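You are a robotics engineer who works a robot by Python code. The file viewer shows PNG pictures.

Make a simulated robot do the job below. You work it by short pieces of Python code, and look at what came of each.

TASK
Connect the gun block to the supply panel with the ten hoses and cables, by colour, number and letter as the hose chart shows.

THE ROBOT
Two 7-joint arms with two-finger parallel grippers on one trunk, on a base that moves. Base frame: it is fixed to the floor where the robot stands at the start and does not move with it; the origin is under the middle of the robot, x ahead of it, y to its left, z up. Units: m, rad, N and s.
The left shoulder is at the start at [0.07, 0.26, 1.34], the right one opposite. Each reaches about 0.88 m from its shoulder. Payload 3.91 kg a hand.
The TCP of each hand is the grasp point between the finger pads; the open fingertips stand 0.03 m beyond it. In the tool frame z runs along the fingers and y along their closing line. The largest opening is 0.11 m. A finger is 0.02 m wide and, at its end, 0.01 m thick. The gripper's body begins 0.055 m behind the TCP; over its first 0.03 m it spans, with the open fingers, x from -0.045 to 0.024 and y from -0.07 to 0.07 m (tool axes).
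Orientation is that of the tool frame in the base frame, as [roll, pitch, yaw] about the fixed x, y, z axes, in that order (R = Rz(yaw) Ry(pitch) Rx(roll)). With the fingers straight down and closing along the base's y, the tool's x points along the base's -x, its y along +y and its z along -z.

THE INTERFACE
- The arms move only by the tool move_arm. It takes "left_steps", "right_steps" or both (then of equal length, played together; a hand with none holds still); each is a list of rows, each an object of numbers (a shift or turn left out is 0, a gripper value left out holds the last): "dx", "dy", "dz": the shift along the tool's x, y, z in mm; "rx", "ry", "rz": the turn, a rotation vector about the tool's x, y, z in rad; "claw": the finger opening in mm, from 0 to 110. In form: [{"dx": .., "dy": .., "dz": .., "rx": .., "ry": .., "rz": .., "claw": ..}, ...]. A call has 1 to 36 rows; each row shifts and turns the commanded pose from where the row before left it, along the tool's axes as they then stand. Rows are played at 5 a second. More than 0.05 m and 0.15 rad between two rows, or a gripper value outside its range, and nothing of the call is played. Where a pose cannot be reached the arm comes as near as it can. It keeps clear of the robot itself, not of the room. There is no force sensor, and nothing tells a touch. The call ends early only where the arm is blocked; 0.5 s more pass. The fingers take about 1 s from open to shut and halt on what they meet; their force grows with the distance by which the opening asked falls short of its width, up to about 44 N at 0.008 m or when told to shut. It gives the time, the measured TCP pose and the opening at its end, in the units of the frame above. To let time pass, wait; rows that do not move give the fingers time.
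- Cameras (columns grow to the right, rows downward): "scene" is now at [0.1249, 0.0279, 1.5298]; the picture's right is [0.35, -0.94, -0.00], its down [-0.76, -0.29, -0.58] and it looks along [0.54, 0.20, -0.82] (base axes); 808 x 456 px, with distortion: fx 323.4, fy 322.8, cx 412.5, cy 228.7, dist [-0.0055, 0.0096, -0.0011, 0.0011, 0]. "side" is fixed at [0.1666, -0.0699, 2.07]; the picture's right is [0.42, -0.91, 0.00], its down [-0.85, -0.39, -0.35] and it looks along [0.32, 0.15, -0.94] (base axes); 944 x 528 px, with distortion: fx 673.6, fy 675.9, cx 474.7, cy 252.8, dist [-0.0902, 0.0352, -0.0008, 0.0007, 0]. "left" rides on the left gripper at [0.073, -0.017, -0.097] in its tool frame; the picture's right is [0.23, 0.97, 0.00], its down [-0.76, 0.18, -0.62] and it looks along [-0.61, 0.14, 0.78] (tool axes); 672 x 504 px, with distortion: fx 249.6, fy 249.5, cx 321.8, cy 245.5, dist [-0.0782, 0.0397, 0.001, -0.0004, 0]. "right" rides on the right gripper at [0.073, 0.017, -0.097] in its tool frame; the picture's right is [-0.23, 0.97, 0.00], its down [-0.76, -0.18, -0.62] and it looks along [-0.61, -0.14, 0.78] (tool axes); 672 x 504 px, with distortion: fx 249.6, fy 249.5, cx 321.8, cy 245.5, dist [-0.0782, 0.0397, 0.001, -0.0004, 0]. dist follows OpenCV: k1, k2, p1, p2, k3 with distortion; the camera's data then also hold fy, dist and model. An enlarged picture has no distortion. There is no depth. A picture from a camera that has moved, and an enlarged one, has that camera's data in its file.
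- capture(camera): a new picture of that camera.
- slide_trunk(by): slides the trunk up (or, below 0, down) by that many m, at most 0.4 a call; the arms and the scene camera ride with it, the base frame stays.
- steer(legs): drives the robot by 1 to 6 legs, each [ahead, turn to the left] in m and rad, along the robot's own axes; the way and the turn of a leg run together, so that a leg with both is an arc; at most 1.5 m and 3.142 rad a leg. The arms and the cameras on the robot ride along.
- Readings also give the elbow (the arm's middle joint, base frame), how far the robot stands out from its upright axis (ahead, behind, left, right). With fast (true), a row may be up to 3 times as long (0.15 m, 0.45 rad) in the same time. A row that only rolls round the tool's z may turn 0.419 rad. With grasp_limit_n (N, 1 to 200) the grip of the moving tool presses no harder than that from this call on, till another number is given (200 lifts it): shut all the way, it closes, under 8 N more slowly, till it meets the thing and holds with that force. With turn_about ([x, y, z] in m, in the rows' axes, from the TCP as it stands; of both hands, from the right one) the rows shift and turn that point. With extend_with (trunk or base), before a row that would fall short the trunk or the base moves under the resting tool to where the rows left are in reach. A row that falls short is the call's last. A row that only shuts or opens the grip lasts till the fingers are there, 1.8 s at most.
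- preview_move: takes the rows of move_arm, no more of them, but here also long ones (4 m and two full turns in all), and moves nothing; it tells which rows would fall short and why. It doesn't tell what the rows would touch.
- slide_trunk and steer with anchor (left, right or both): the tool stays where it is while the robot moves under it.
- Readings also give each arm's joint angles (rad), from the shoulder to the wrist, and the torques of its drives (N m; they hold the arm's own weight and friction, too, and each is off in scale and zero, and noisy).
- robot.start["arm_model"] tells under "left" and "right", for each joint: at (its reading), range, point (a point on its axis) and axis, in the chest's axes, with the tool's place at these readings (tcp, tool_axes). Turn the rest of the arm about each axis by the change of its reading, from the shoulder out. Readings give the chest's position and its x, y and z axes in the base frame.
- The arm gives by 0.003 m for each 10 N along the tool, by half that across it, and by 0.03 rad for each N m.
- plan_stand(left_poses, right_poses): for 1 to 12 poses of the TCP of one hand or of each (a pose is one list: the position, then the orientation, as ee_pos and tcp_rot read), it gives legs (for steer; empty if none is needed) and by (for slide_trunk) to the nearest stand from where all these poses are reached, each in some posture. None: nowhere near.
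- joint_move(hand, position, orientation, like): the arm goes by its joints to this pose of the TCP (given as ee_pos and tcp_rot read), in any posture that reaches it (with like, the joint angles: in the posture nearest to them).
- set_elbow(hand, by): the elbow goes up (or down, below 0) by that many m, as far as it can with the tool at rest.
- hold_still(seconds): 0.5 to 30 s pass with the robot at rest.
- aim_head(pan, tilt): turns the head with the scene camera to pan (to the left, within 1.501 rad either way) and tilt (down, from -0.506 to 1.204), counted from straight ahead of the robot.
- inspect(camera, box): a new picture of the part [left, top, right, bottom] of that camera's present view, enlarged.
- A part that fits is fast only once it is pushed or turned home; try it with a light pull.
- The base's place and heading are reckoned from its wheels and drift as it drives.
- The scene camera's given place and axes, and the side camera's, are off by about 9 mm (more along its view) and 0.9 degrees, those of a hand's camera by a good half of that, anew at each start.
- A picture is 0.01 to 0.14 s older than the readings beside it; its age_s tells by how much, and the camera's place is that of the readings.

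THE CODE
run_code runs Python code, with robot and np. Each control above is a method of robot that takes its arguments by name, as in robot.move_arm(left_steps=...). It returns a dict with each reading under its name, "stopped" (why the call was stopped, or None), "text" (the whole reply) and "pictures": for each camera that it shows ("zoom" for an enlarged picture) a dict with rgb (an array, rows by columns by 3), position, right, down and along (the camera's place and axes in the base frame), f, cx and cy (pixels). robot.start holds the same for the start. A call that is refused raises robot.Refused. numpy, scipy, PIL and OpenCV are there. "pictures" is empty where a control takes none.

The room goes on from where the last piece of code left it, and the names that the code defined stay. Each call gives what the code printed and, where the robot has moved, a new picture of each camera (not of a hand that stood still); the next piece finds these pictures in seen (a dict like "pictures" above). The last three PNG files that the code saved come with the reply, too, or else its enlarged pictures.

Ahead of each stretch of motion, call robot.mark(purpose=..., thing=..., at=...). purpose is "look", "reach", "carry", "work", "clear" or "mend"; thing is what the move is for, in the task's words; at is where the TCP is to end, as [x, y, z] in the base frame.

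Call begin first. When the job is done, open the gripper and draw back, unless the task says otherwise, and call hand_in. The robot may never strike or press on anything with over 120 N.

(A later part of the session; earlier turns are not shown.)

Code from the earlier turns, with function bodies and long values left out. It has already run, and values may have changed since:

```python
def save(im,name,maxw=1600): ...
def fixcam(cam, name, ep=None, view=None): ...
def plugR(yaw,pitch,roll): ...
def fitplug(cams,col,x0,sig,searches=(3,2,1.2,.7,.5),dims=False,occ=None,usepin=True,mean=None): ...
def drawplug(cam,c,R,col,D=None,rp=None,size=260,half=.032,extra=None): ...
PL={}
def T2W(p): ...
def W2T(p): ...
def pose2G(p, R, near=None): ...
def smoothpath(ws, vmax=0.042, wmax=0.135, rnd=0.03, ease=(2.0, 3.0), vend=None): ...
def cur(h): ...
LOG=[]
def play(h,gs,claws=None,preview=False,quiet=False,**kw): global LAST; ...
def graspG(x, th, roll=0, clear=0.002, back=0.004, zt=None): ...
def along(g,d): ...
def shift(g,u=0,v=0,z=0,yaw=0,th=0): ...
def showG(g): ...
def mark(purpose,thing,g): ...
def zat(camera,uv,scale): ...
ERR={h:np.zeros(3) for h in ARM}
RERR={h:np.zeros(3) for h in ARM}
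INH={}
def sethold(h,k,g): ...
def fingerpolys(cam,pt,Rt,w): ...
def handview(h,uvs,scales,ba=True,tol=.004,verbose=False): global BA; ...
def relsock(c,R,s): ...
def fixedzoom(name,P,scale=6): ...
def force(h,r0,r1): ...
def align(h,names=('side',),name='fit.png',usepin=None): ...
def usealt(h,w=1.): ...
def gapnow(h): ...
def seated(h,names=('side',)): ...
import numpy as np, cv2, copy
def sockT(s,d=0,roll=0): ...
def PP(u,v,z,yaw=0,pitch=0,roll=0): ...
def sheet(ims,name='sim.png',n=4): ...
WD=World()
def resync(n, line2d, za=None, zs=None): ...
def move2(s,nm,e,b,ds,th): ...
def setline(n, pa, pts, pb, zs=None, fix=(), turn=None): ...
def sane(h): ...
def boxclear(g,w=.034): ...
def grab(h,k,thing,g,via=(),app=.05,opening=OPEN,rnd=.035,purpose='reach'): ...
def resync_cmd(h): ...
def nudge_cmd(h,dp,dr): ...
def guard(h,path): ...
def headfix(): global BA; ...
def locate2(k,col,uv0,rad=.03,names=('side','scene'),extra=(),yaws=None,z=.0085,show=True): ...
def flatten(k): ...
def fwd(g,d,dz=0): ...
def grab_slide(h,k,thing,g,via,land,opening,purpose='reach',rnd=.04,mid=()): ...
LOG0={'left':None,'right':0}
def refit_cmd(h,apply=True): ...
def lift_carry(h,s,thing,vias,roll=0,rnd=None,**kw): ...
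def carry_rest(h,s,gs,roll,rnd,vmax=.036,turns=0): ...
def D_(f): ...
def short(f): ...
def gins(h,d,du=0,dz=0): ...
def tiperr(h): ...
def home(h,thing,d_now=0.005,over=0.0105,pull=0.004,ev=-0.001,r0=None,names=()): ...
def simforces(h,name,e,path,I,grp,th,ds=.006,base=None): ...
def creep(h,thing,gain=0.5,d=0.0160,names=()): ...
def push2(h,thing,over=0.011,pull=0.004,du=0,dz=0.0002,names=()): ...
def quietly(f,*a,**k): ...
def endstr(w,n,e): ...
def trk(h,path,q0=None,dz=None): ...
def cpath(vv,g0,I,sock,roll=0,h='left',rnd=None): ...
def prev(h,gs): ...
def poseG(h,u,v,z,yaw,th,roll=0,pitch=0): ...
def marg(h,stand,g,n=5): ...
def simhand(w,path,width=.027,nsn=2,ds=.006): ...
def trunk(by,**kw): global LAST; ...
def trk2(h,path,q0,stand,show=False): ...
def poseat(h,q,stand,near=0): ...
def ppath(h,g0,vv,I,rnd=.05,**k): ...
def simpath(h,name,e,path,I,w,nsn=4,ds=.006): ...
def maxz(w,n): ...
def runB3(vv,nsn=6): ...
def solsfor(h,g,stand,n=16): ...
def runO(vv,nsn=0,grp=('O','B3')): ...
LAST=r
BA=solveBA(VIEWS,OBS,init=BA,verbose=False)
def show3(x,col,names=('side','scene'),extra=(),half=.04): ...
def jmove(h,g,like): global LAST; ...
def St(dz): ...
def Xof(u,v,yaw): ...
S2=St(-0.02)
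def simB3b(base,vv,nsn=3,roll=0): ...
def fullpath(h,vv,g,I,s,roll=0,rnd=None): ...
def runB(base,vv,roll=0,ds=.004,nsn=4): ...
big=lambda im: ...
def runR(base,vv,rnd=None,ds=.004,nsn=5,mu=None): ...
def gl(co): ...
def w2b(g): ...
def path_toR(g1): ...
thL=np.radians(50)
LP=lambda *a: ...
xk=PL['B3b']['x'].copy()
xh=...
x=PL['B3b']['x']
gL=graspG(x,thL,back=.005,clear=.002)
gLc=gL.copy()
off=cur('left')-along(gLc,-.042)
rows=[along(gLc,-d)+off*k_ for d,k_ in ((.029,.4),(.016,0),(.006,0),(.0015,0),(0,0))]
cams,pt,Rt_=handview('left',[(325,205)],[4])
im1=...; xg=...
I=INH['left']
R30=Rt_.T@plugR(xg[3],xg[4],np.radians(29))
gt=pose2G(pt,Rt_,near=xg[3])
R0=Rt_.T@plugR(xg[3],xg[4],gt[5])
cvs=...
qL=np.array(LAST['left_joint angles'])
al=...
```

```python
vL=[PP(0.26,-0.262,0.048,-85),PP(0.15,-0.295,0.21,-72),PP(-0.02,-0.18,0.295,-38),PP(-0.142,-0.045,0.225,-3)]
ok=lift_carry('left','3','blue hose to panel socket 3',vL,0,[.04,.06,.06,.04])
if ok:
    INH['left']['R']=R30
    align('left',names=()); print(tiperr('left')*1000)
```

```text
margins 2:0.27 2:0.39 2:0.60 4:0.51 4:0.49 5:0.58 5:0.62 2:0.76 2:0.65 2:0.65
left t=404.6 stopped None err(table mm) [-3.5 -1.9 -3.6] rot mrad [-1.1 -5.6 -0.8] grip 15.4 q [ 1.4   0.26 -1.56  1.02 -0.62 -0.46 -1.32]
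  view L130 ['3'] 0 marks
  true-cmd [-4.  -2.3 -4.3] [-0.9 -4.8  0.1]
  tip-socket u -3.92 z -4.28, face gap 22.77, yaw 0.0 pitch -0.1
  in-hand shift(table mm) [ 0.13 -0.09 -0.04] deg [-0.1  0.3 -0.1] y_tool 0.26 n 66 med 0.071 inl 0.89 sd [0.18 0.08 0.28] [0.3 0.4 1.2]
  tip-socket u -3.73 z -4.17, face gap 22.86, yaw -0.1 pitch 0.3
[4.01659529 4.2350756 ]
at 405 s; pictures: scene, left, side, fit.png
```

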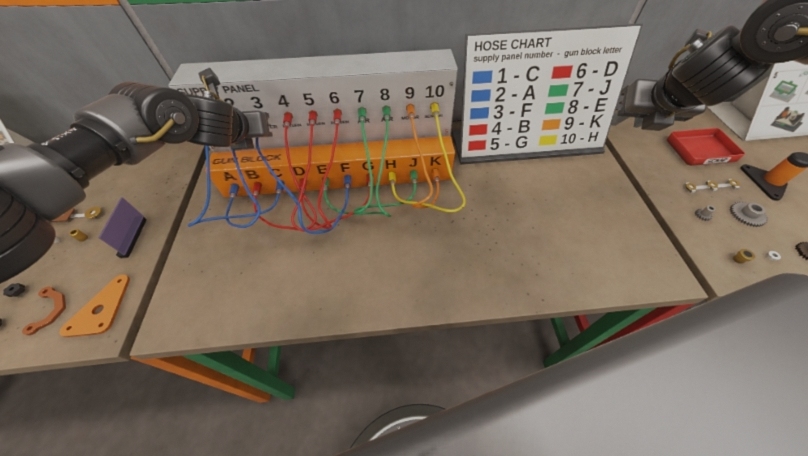

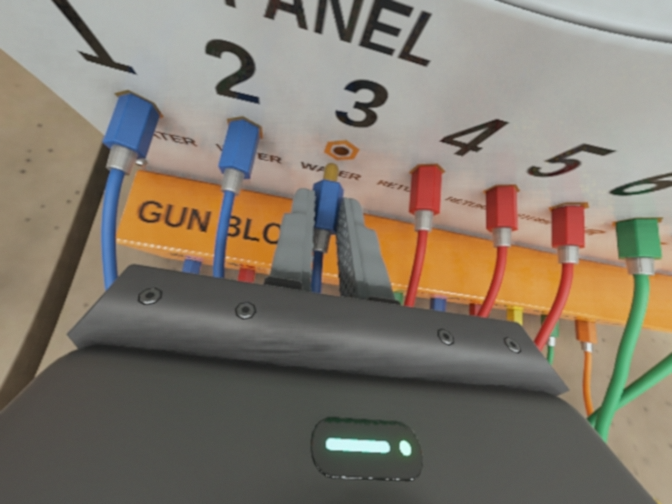

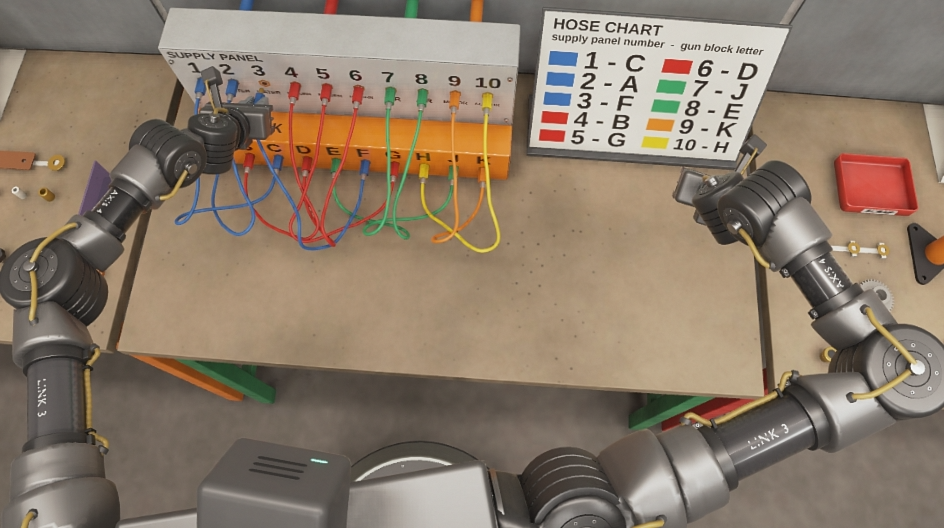

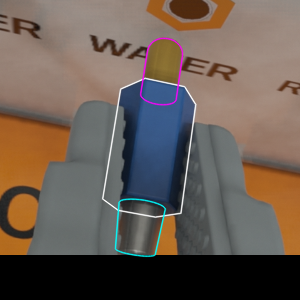

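```python
usealt('left',.5)
creep('left','blue hose into panel socket 3',gain=.85,d=.016)
```

```text
view L131 [] 0 marks
  true-cmd [-4.5 -2.2 -3.2] [ 3.1 -0.3  0. ]
  tip-socket u -1.15 z 0.61, face gap 15.86, yaw -0.0 pitch 0.2
  in-hand shift(table mm) [0.08 0.05 0.02] deg [0.  0.6 0. ] y_tool 0.27 n 67 med 0.097 inl 0.90 sd [0.19 0.09 0.28] [0.3 0.5 1.3]
  tip-socket u -1.08 z 0.93, face gap 15.81, yaw 0.0 pitch 0.8
  next correction [ 1.07 -0.4 ]
at 405 s; pictures: scene, left, side, fit.png
```

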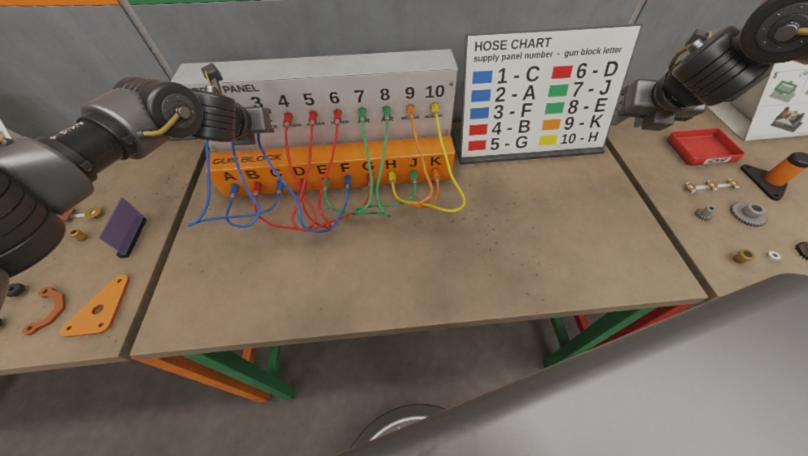

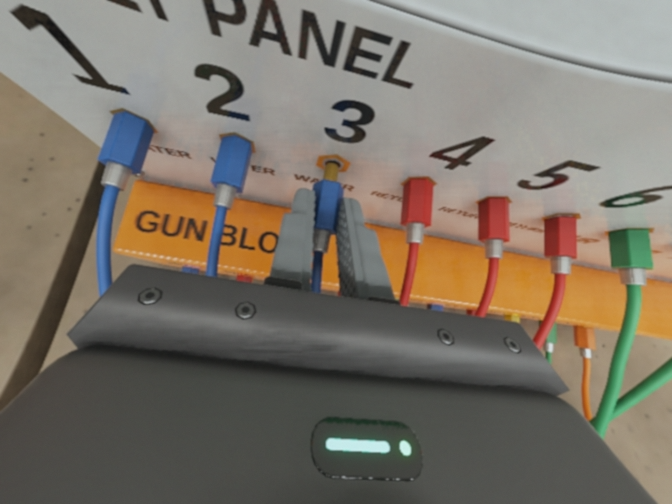

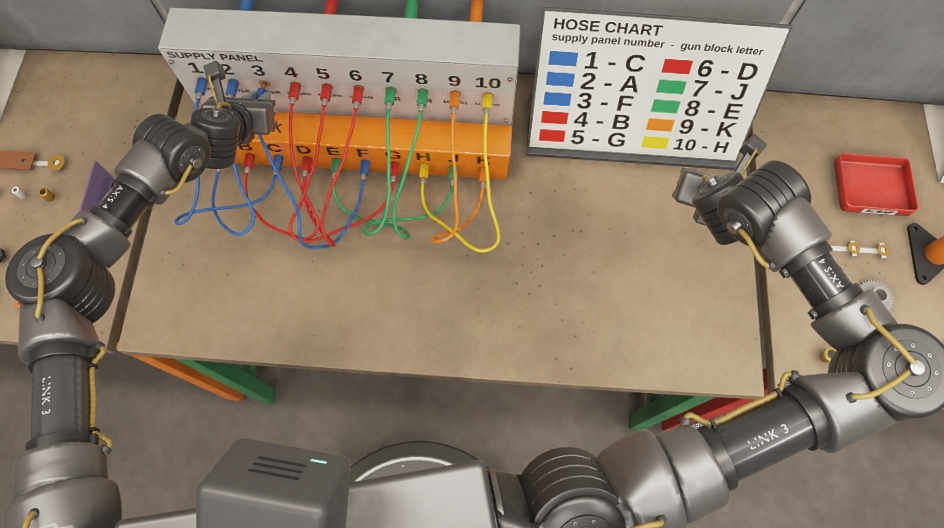

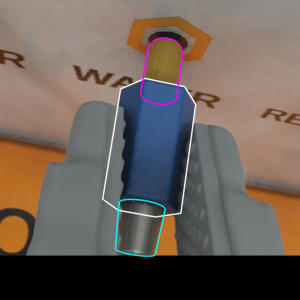

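```python
LOG0['left']=len(LOG)-2
refit_cmd('left')
align('left',names=())
usealt('left',.4)
e=tiperr('left'); print(e*1000)
ok=push2('left','blue hose into panel socket 3',du=-.15*e[0],dz=-.5*e[1],over=.0115,pull=.006)
print(ok)
```

```text
cmd offset 2 [-4.3 -1.5 -2.9] [ 0.8 -3.1  0.5]
  view L132 [] 0 marks
  true-cmd [-0.2 -0.7 -0.4] [ 2.2  2.7 -0.4]
  tip-socket u -1.15 z 0.61, face gap 15.86, yaw -0.0 pitch 0.2
  in-hand shift(table mm) [0.08 0.05 0.02] deg [-0.   0.6  0. ] y_tool 0.27 n 67 med 0.096 inl 0.90 sd [0.19 0.09 0.28] [0.3 0.5 1.3]
  tip-socket u -1.08 z 0.92, face gap 15.81, yaw -0.0 pitch 0.8
[ 1.04092825 -0.31469476]
  entered: gap 6.2
  pressed: gap 0.0 force [ 0.2 20.5  3.9]
  pulled: gap 0.1 force [  1.4 -12.    3.8]
  view L133 [] 0 marks
  true-cmd [ 0.2  4.8 -1. ] [ 2.4 -2.5  0.7]
  in-hand shift(table mm) [ 0.03 -0.04  0.04] deg [ 0.   0.  -0.1] y_tool 0.26 n 24 med 0.019 inl 1.00 sd [0.27 0.1  0.46] [0.5 1.  1.2]
  tip-socket u 0.31 z -0.46, face gap 1.25, yaw 0.1 pitch 0.0
False
at 409 s; pictures: scene, left, side, fit.png, seat.png
```

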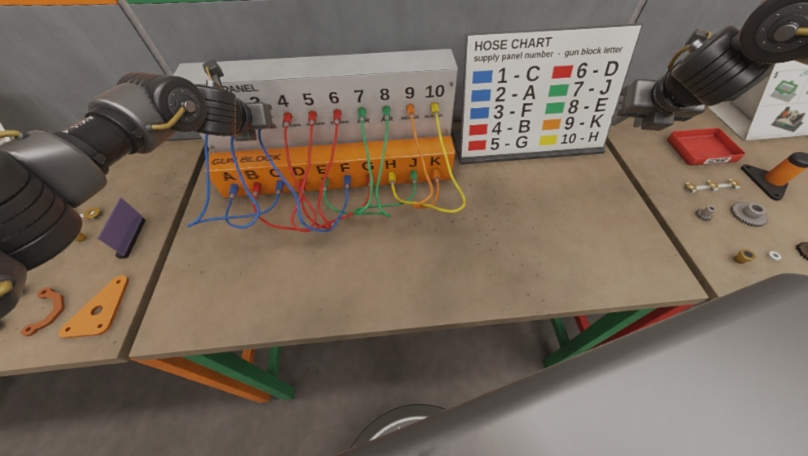

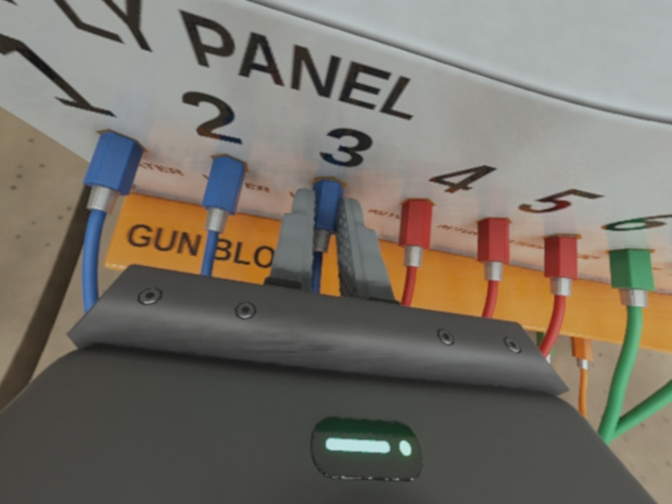

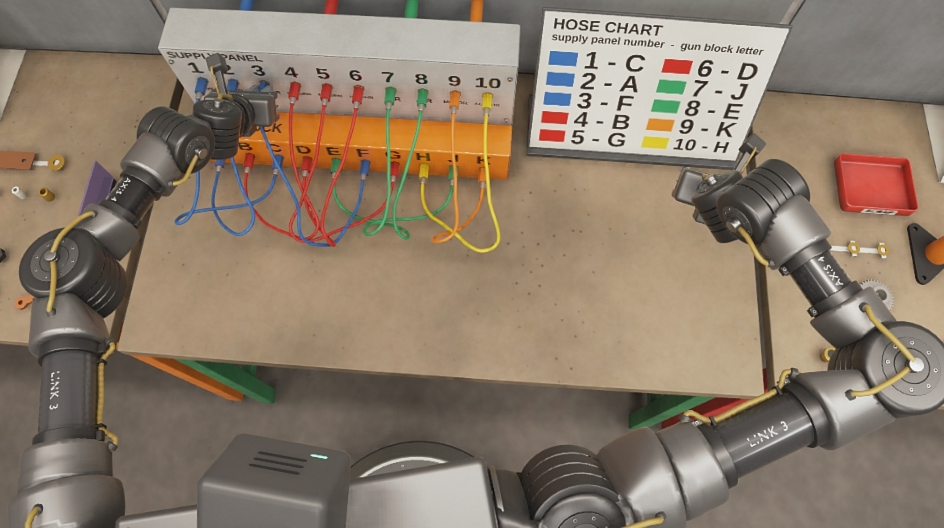

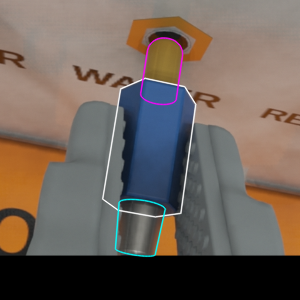

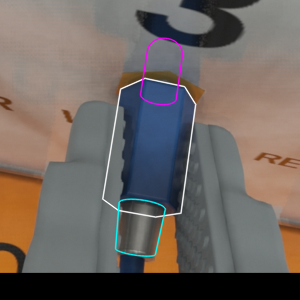

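```python
r=robot.inspect(camera='left',box=[290,150,370,230]); z1=r['pictures']['zoom']['rgb']
cams,pt,Rt_=handview('left',[(325,195),(225,150),(420,185),(230,80),(345,130)],[5,4,4,2.6,3])
I=INH['left']
c=pt+Rt_@I['c']; relsock(c,Rt_@I['R'],'3')
im=drawplug(cams[0],c,Rt_@I['R'],'blue',size=504,half=.025)
cz=fixcam(fixedzoom('side',c),'side')
im2=drawplug(cz,T2W(np.array([-.145,.056,.19])),plugR(BA['g'][2],0,np.radians(29)),'blue',size=504,half=.04)
save(np.hstack([z1[:504],im,im2]),'z.png')
```

```text
view L134 [] 0 marks
  true-cmd [ 0.2  4.8 -1. ] [ 2.4 -2.5  0.7]
  tip-socket u 0.29 z -0.52, face gap 1.21, yaw 0.1 pitch 0.0
at 409 s; pictures: z.png
```

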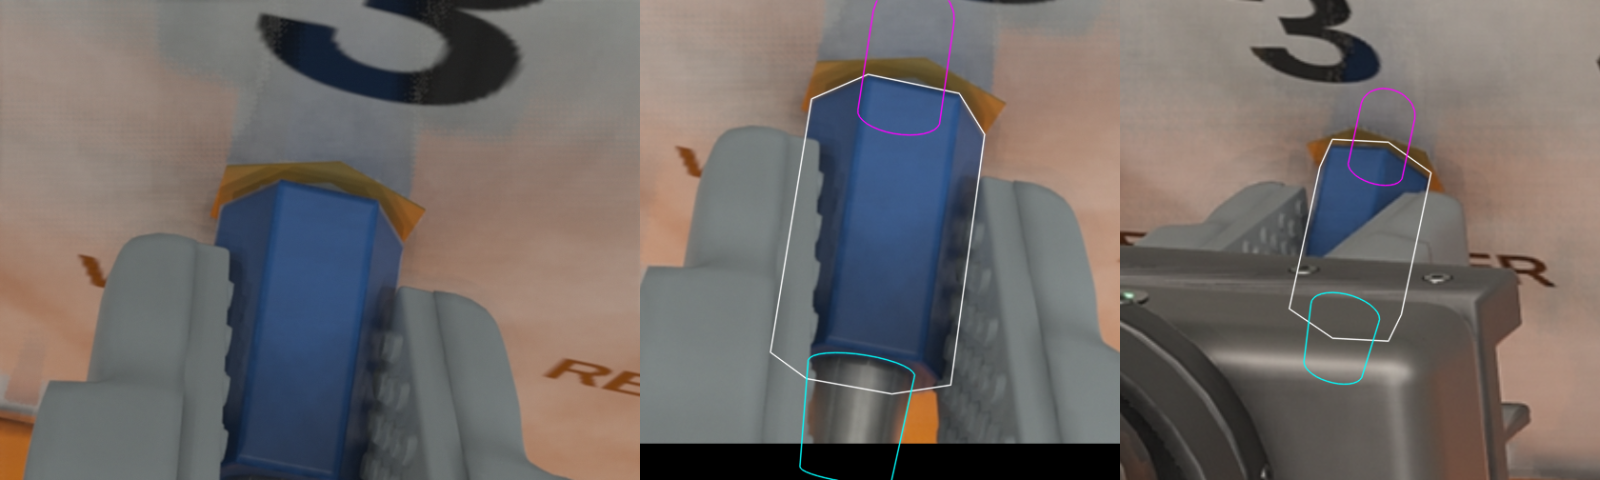

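```python
g1=cur('left')
mark('work','blue hose into panel socket 3',shift(g1,v=.0062))
r=play('left',[shift(g1,v=.006),shift(g1,v=.0115),shift(g1,v=.0062)],quiet=True)
print(gapnow('left')*1000, force('left',INH['left']['r0'],LAST))
print(seated('left',()))
c=T2W(np.array([-.145,.056,.19]))
cz=fixcam(fixedzoom('side',c),'side')
im2=drawplug(cz,c,plugR(BA['g'][2],0,np.radians(29)),'blue',size=504,half=.04)
r=robot.inspect(camera='left',box=[290,150,370,230]); z1=r['pictures']['zoom']['rgb']
save(np.hstack([z1[:504],im2]),'z.png')
```

```text
0.5297773108320148 [1.4 4.2 1.5]
  view L135 [] 0 marks
  true-cmd [-0.3 -1.2 -0.8] [-6.1 -1.1  0.5]
  in-hand shift(table mm) [ 0.04 -0.01  0.02] deg [ 0.  -0.   0.2] y_tool 0.27 n 24 med 0.014 inl 1.00 sd [0.26 0.1  0.45] [0.5 1.  1.2]
  tip-socket u -0.13 z -0.70, face gap 1.13, yaw 0.1 pitch -0.5
False
at 410 s; pictures: scene, side, seat.png, z.png
```

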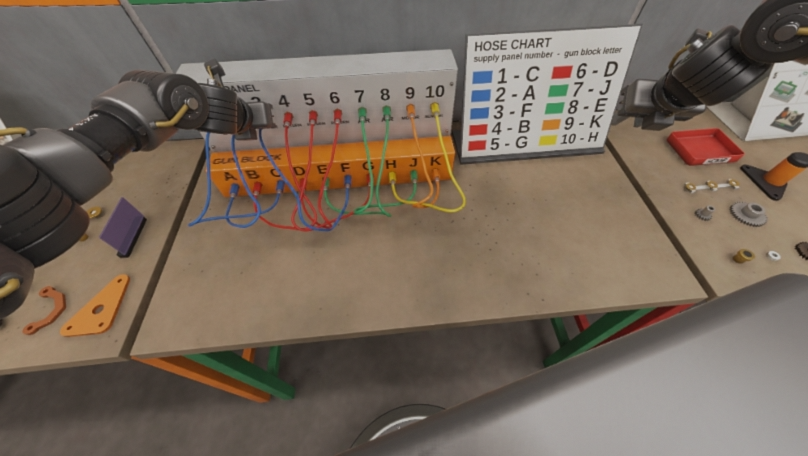

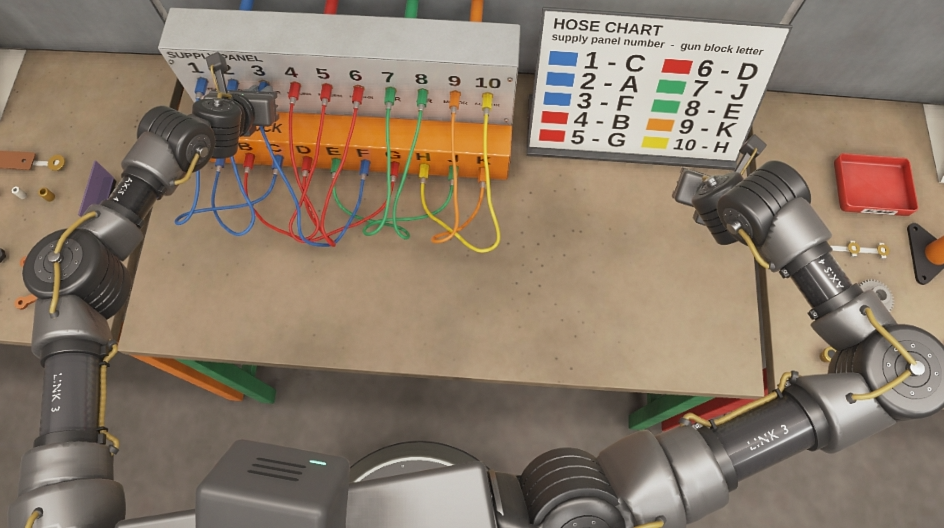

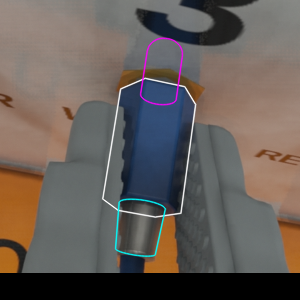

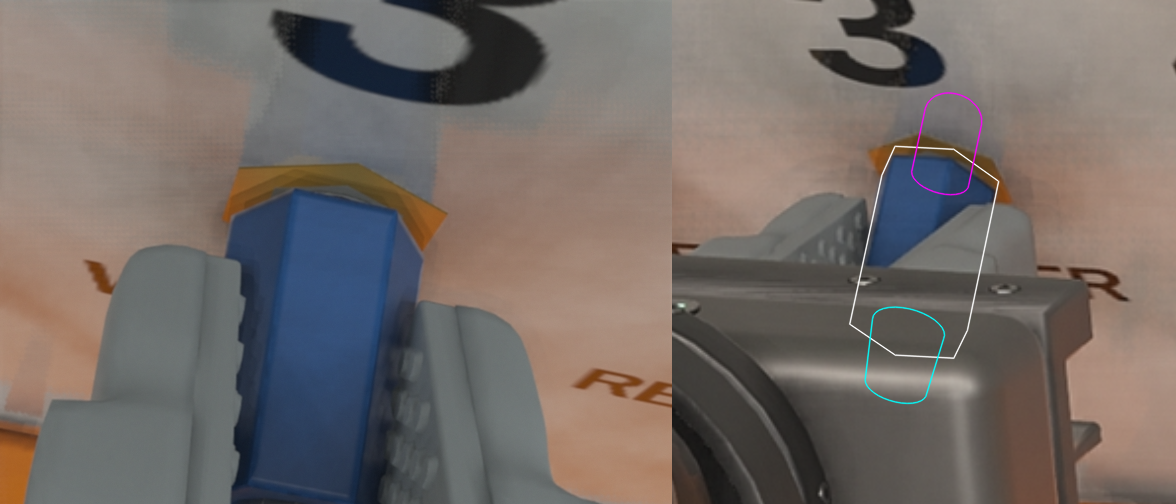

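```python
headfix()
COL={'1':'blue','2':'blue','3':'blue','4':'red','5':'red','6':'red','7':'green','8':'green','9':'orange','10':'yellow',
     'A':'blue','C':'blue','F':'blue','B':'red','D':'red','G':'red','E':'green','J':'green','K':'orange','H':'yellow'}
def seatfit(s,names=('side','scene'),extra=(),occ=None,rolls=(0,15,30,45)):
    st=sockT(s); c=T2W(st[:3])
    cs=[fixcam(fixedzoom(n_,c),n_) for n_ in names]+list(extra)
    best=None
    for rl in rolls:
        x_=np.r_[c,BA['g'][2],0,np.radians(rl)]
        try: xx,inf=fitplug(cs,COL[s],x_,(.0015,.0015,.0005,.01,.01,.15),searches=(2,1.2,.7,.5),usepin=False,occ=occ)
        except Exception as ex: continue
        sc=inf['n']*inf['inl']/(inf['med']+.05)
        if best is None or sc>best[0]: best=(sc,xx,inf)
    _,xx,inf=best; d=(W2T(xx[:3])-st[:3])*1000
    print('%3s du %5.2f gap %5.2f dz %5.2f yaw %4.1f pit %4.1f roll %3.0f n %3d med %.3f inl %.2f'%(s,d[0],-d[1],d[2],np.degrees(xx[3]-BA['g'][2]),np.degrees(xx[4]),np.degrees(xx[5]),inf['n'],inf['med'],inf['inl']))
    c_,R_=inf['un'][:2]
    return [drawplug(cm,c_,R_,COL[s],size=200,half=.03) for cm in cs]
al=[]
for s in ['4','5','6','7','8','9','10']: al.append(np.vstack(seatfit(s)))
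save(np.hstack(al),'z.png')
```

```text
4 du -0.44 gap -0.78 dz -1.71 yaw  0.2 pit  0.7 roll   1 n 206 med 0.067 inl 0.90
  5 du -0.01 gap -0.65 dz -1.06 yaw  0.4 pit  0.1 roll  60 n 203 med 0.054 inl 0.94
  6 du -0.20 gap  1.40 dz -1.02 yaw  0.1 pit  0.1 roll   3 n 200 med 0.079 inl 0.76
  7 du -0.02 gap -0.13 dz -0.55 yaw -0.1 pit -0.2 roll  60 n 187 med 0.117 inl 0.81
  8 du  0.07 gap  0.65 dz  0.72 yaw -0.2 pit -0.2 roll  61 n 202 med 0.052 inl 0.80
  9 du -0.27 gap  1.22 dz  0.02 yaw  0.5 pit  0.3 roll   6 n 176 med 0.117 inl 0.64
 10 du  0.05 gap  0.65 dz  0.09 yaw -0.1 pit -0.1 roll  60 n 180 med 0.041 inl 0.83
at 410 s; pictures: z.png
```

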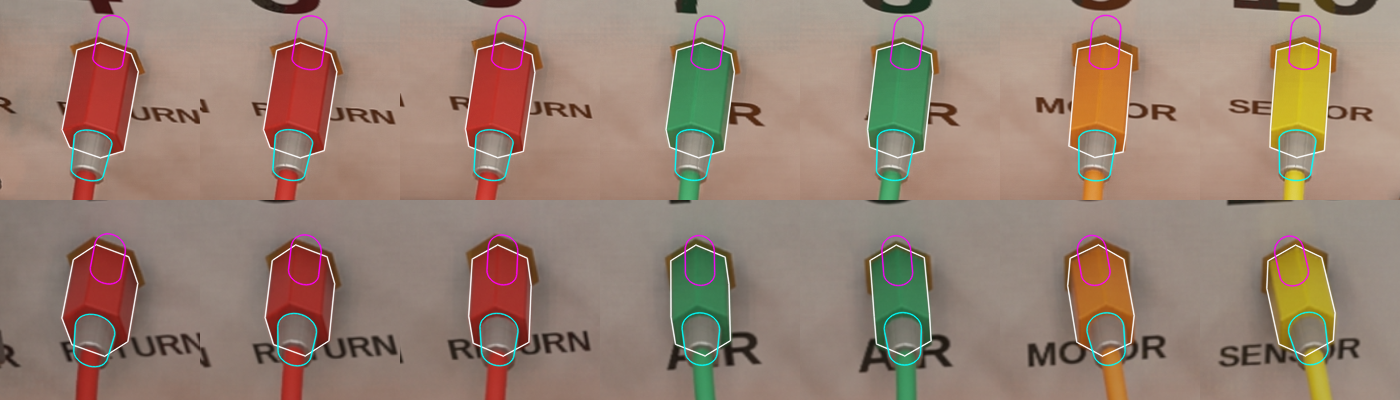

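```python
zs=[]
for uv in [(225,172),(417,215),(495,232),(560,248),(632,262),(112,150)]:
    z_=zat('left',uv,6); im=z_['rgb']; H_,W_=im.shape[:2]
    zs.append(im[H_//2-200:H_//2+200,W_//2-200:W_//2+200])
save(np.vstack([np.hstack(zs[:3]),np.hstack(zs[3:])]),'z.png')
zs=[]
for s in ['4','5','6','7','8','9']:
    c=T2W(sockT(s)[:3]); cz=fixcam(fixedzoom('side',c),'side')
    zs.append(drawplug(cz,c,plugR(BA['g'][2],0,0),COL[s],size=400,half=.025))
save(np.vstack([np.hstack(zs[:3]),np.hstack(zs[3:])]),'z2.png')
```

```text
at 410 s; pictures: z.png, z2.png
```

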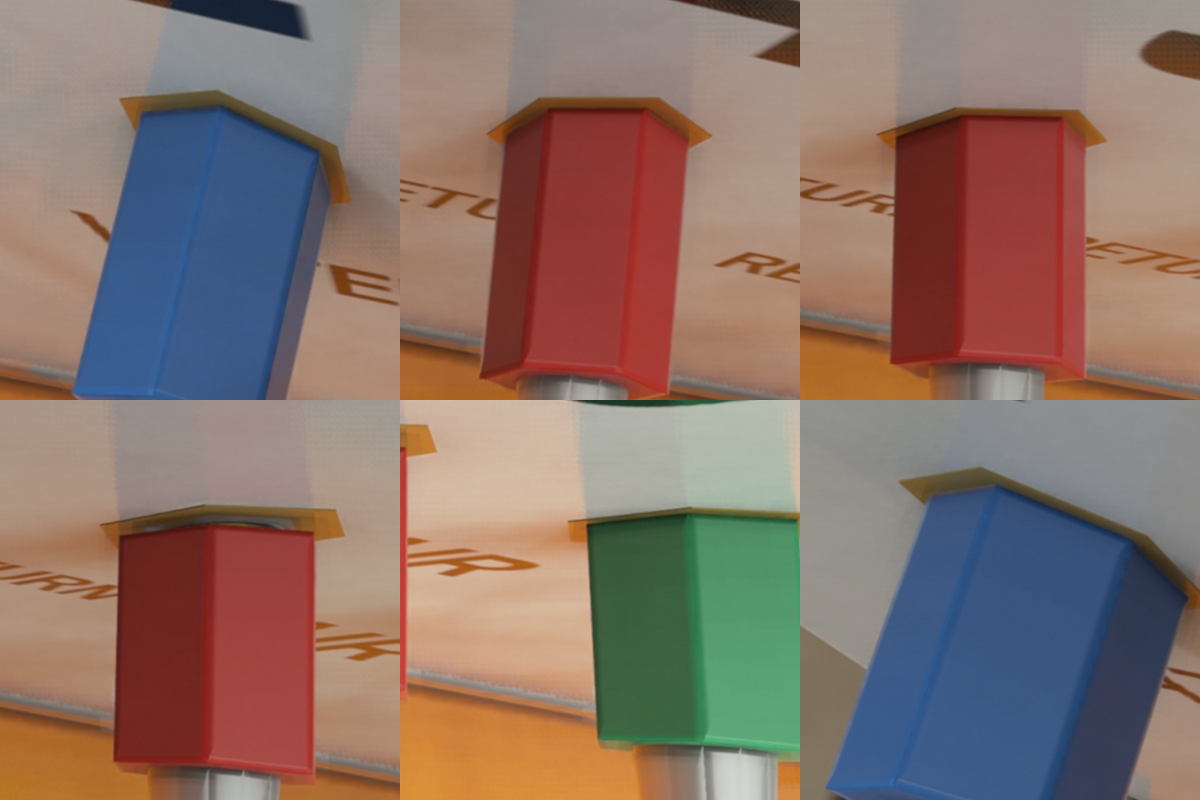

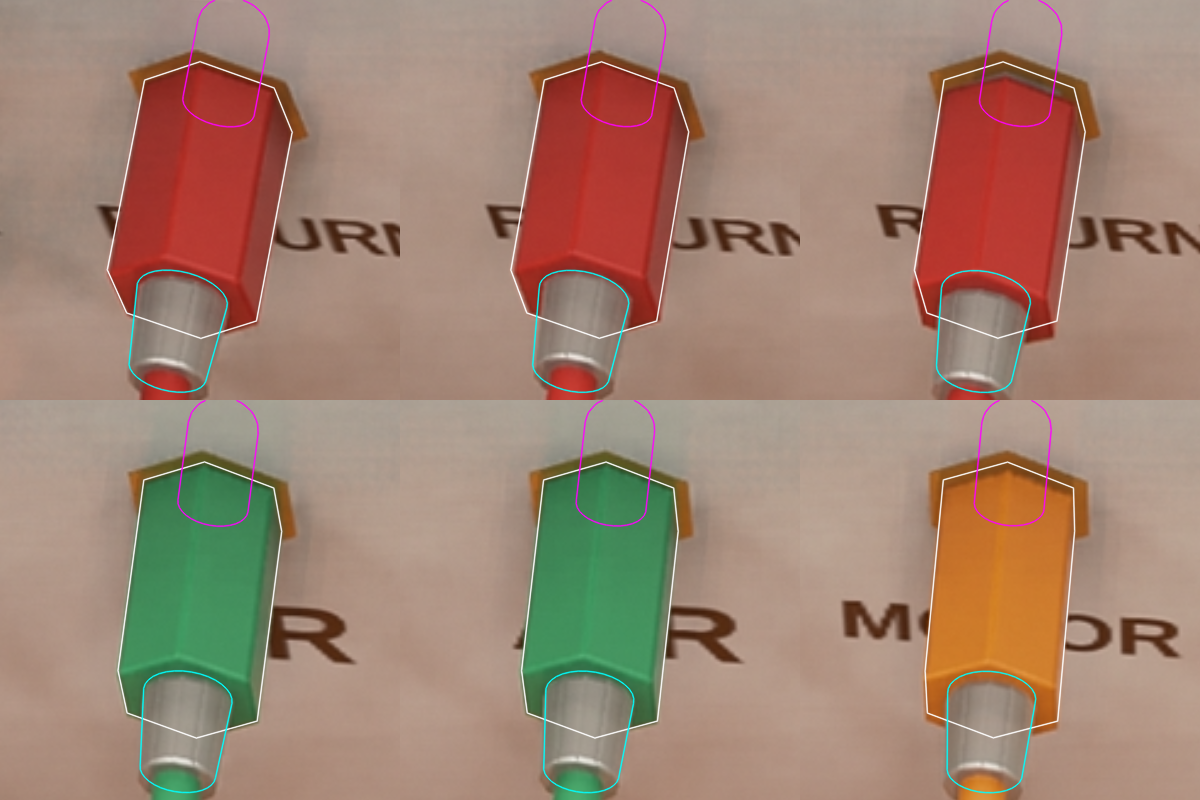

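```python
def look3(name='z.png'):
    c=T2W(np.array([-.145,.056,.19]))
    cz=fixcam(fixedzoom('side',c),'side')
    im2=drawplug(cz,c,plugR(BA['g'][2],0,np.radians(29)),'blue',size=504,half=.025)
    z1=robot.inspect(camera='left',box=[290,150,370,230])['pictures']['zoom']['rgb']
    save(np.hstack([z1[:504],im2]),name)
g3=cur('left')   # commanded gap about 0, unloaded
r03=LAST
mark('work','blue hose into panel socket 3',g3)
r=play('left',[shift(g3,v=d,z=.0004) for d in (.005,.0095,.0125)],quiet=True)
print(gapnow('left')*1000, force('left',INH['left']['r0'],LAST), force('left',r03,LAST))
look3()
```

```text
-1.1640956499012796 [ 1.8 25.5  4.8] [ 0.5 21.5  3.3]
at 411 s; pictures: scene, right, side, z.png
```

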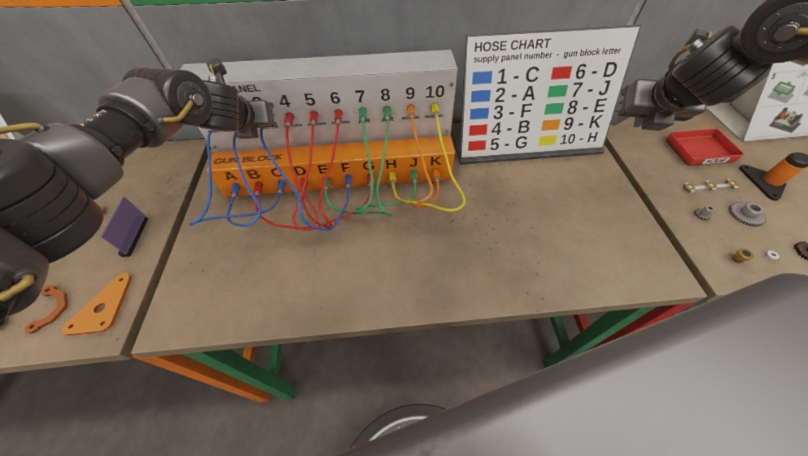

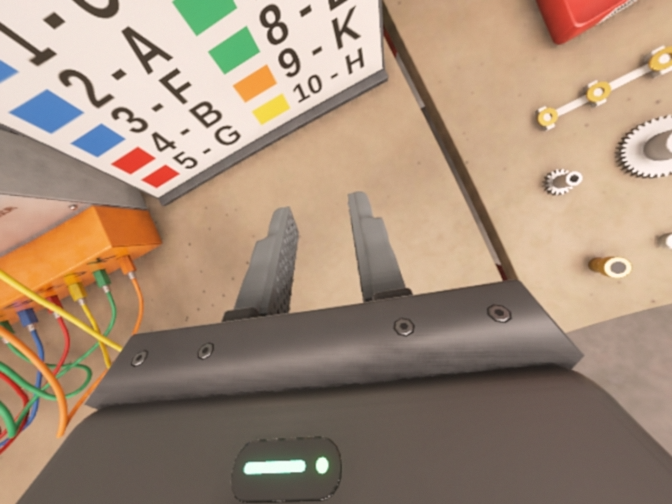

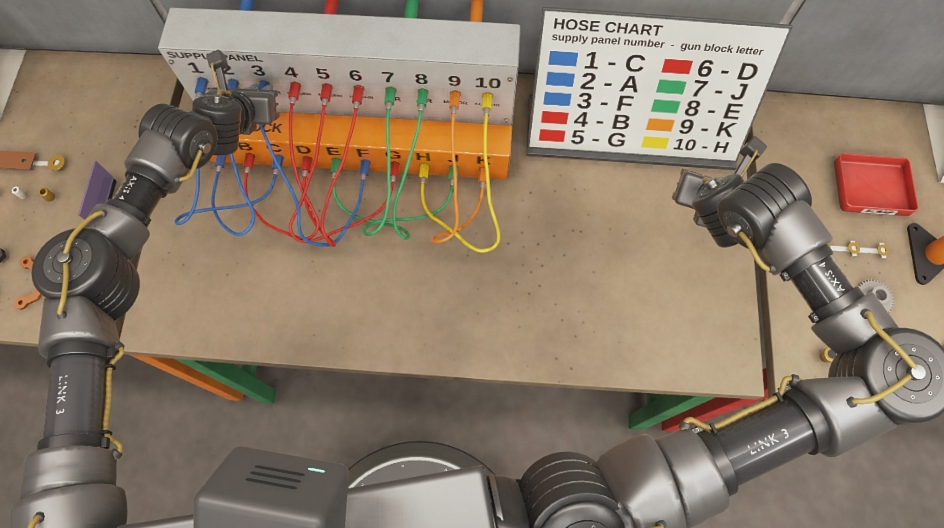

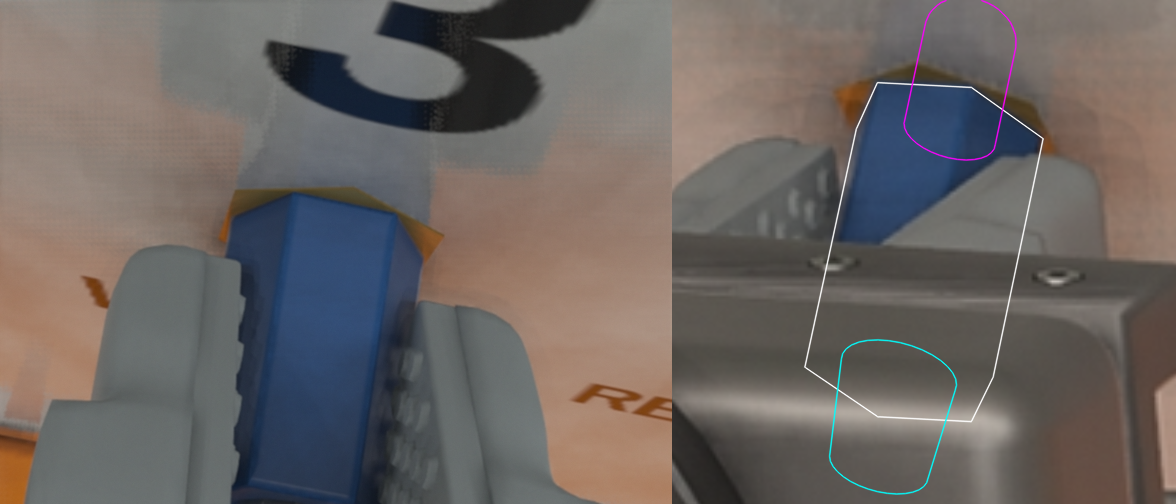

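```python
r=play('left',[shift(g3,v=.006,z=.0004),shift(g3,v=.001,z=.0004),shift(g3,v=-.0015,z=.0004)],quiet=True)
print(gapnow('left')*1000, force('left',INH['left']['r0'],LAST), force('left',r03,LAST))
print(seated('left',()))
look3()
```

```text
-0.3045076661146766 [3.1 0.6 1.8] [ 1.7 -3.6  0.3]
  view L137 [] 0 marks
  true-cmd [ 0.3  1.7 -2.1] [-4.2  0.1  4. ]
  in-hand shift(table mm) [-0.01 -0.27  0.11] deg [ 0.   0.2 -0.2] y_tool 0.21 n 22 med 0.017 inl 1.00 sd [0.27 0.1  0.47] [0.5 1.  1.2]
  tip-socket u 0.12 z -1.26, face gap -0.01, yaw 0.3 pitch -0.1
True
at 412 s; pictures: scene, right, side, seat.png, z.png
```

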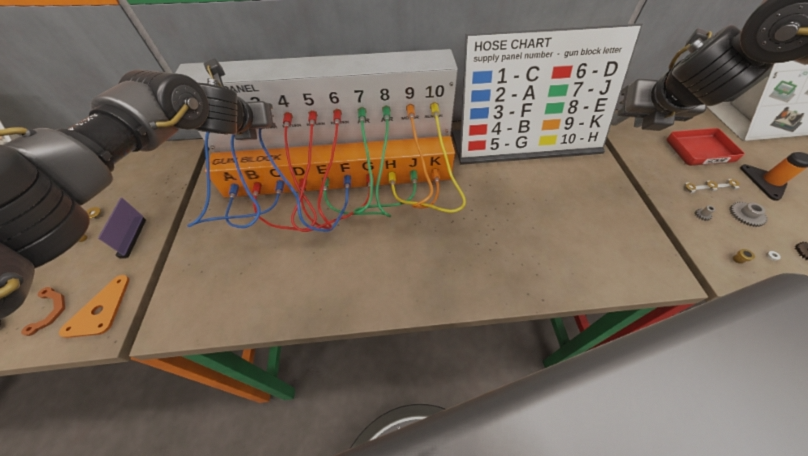

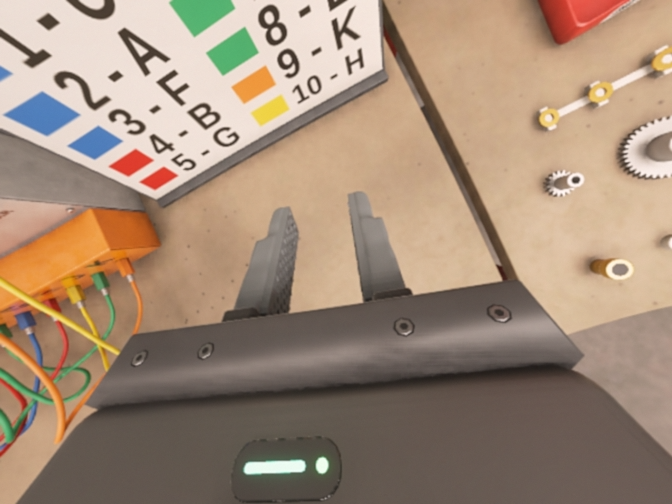

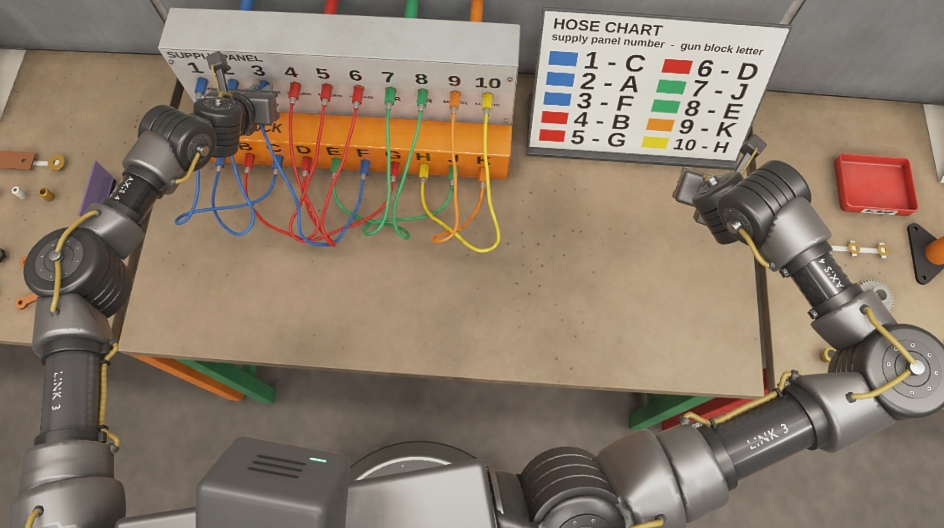

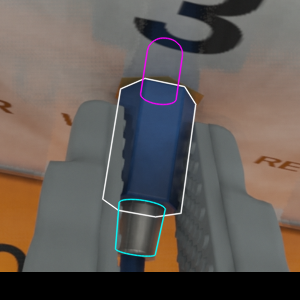

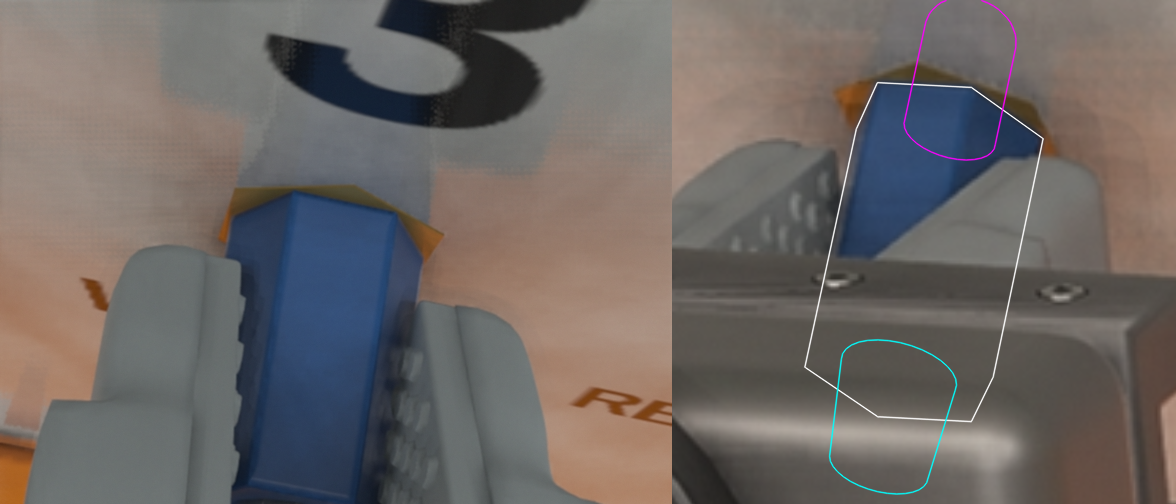

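```python
def depth(s,cam='side',roll=0):
    st=sockT(s); c=T2W(st[:3]); cz=fixcam(fixedzoom(cam,c),cam)
    x_=np.r_[c,BA['g'][2],0,np.radians(roll)]
    try:
        xx,inf=fitplug([cz],COL[s],x_,(.002,.002,.00002,.008,.002,.08),searches=(2,1.2,.7,.5),usepin=False)
        d=(W2T(xx[:3])-st[:3])*1000
        txt='%s gap %.1f'%(s,-d[1]); print('%3s du %5.2f gap %5.2f dz %5.2f roll %3.0f n %3d med %.3f inl %.2f'%(s,d[0],-d[1],d[2],np.degrees(xx[5]),inf['n'],inf['med'],inf['inl']))
    except Exception as ex: txt=s+' ?'; print(s,ex)
    im=np.ascontiguousarray(drawplug(cz,c,plugR(BA['g'][2],0,np.radians(roll)),COL[s],size=320,half=.024))
    cv2.putText(im,txt,(5,310),0,.7,(255,255,255),2)
    return im
ims=[depth(s) for s in 'ABCDEFGHJK']
save(np.vstack([np.hstack(ims[:5]),np.hstack(ims[5:])]),'zb.png',1600)
ims=[depth(s,roll=29 if s=='3' else 0) for s in ['1','2','3','4','5','6','7','8','9','10']]
save(np.vstack([np.hstack(ims[:5]),np.hstack(ims[5:])]),'zp.png',1600)
```

```text
A du  0.20 gap  0.13 dz -0.00 roll  11 n  70 med 0.039 inl 0.99
  B du  0.17 gap -0.01 dz -0.00 roll   1 n 112 med 0.039 inl 0.99
  C du -0.12 gap -0.03 dz -0.00 roll  -5 n  99 med 0.041 inl 0.88
  D du  0.55 gap -0.32 dz  0.00 roll  15 n 105 med 0.077 inl 0.75
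  E du  0.70 gap  0.02 dz  0.00 roll   5 n  92 med 0.103 inl 0.63
  F du -0.32 gap -0.32 dz -0.00 roll   1 n  75 med 0.028 inl 0.88
  G du  0.40 gap -1.43 dz  0.00 roll   6 n  90 med 0.110 inl 0.59
  H du  0.60 gap -0.23 dz -0.00 roll   5 n 108 med 0.057 inl 0.80
  J du -0.47 gap -0.87 dz  0.00 roll   1 n 103 med 0.037 inl 0.83
  K du -1.18 gap -0.95 dz -0.00 roll   1 n  82 med 0.072 inl 0.65
  1 du -0.01 gap -0.07 dz -0.00 roll   2 n 110 med 0.053 inl 1.00
  2 du -0.01 gap  0.16 dz -0.00 roll   1 n  60 med 0.050 inl 0.88
  3 du  0.36 gap -0.44 dz  0.00 roll  24 n  42 med 0.066 inl 0.76
  4 du  0.12 gap  0.35 dz -0.00 roll   1 n 107 med 0.029 inl 0.95
  5 du  0.28 gap  0.02 dz -0.00 roll   0 n 108 med 0.021 inl 0.95
  6 du  0.04 gap  2.03 dz -0.00 roll   3 n 105 med 0.028 inl 0.95
  7 du  0.04 gap  0.21 dz  0.00 roll  -1 n  95 med 0.040 inl 0.98
  8 du -0.06 gap  0.15 dz  0.00 roll   0 n 106 med 0.031 inl 0.80
  9 du -0.24 gap -1.63 dz  0.00 roll   2 n  93 med 0.046 inl 0.90
 10 du  0.03 gap  0.54 dz -0.00 roll  -0 n 107 med 0.022 inl 1.00
at 412 s; pictures: zb.png, zp.png
```

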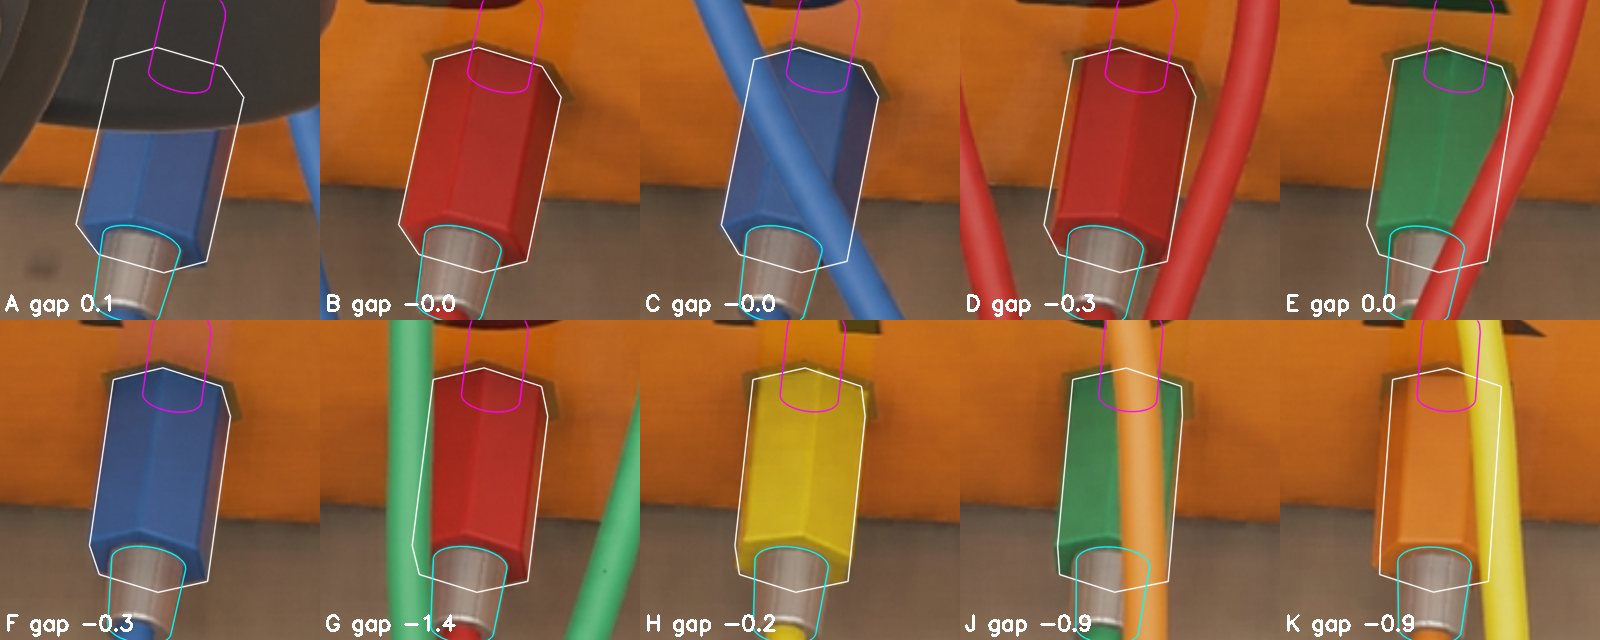

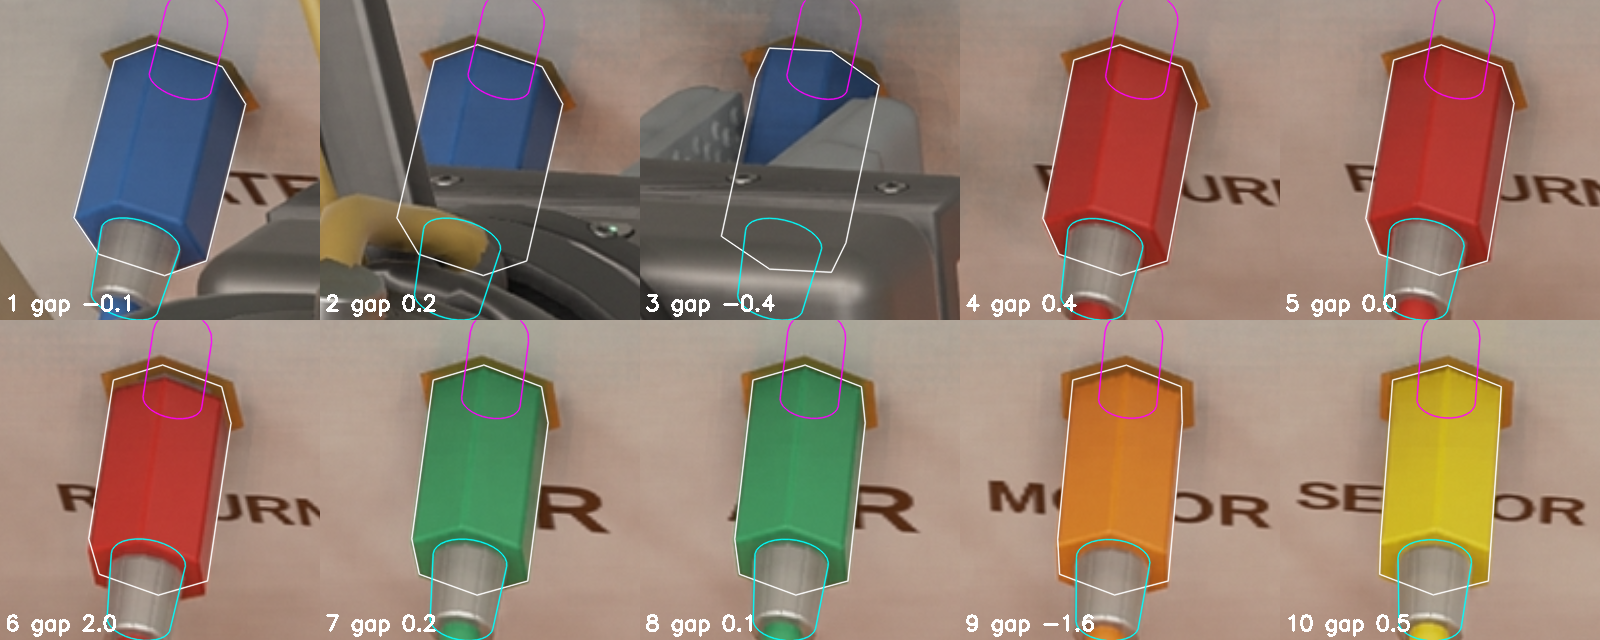

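```python
gn=shift(g3,v=.0008,z=.0004)
rest=LP(-0.38,-0.17,0.28,10,42)
pth=smoothpath([gn,along(gn,-.075),rest],vmax=.04,rnd=.035,ease=(2.5,3))
guard('left',pth); t=prev('left',[gn]+pth); print(t)
if 'every row' in str(t):
    mark('clear','blue hose at panel socket 3',rest)
    r=play('left',[gn,gn]+pth,[None,32]+[None]*len(pth))
    INH.pop('left',None); ERR['left'][:]=0; RERR['left'][:]=0
    ims=[depth(s,roll=29 if s=='3' else 0) for s in ['2','3','6','9','A']]
    save(np.hstack(ims),'zp.png',1600)
```

```text
margins 2:0.60 5:0.59 5:0.44 5:0.37 5:0.36
every row is in reach
left t=415.5 stopped None err(table mm) [ 0.4  0.9 -1.5] rot mrad [-3.8 -1.9  2.6] grip 32.4 q [ 1.57  0.94 -1.41  1.7  -1.13 -0.42 -1.01]
  2 du  0.02 gap  0.19 dz -0.00 roll   2 n 108 med 0.034 inl 0.99
  3 du  0.47 gap -0.07 dz -0.00 roll  29 n 106 med 0.031 inl 0.96
  6 du  0.04 gap  2.01 dz -0.00 roll   3 n 105 med 0.029 inl 0.95
  9 du -0.24 gap -1.62 dz  0.00 roll   2 n  94 med 0.045 inl 0.88
  A du  0.17 gap  0.13 dz -0.00 roll  10 n 106 med 0.029 inl 1.00
at 416 s; pictures: scene, left, side, zp.png
```

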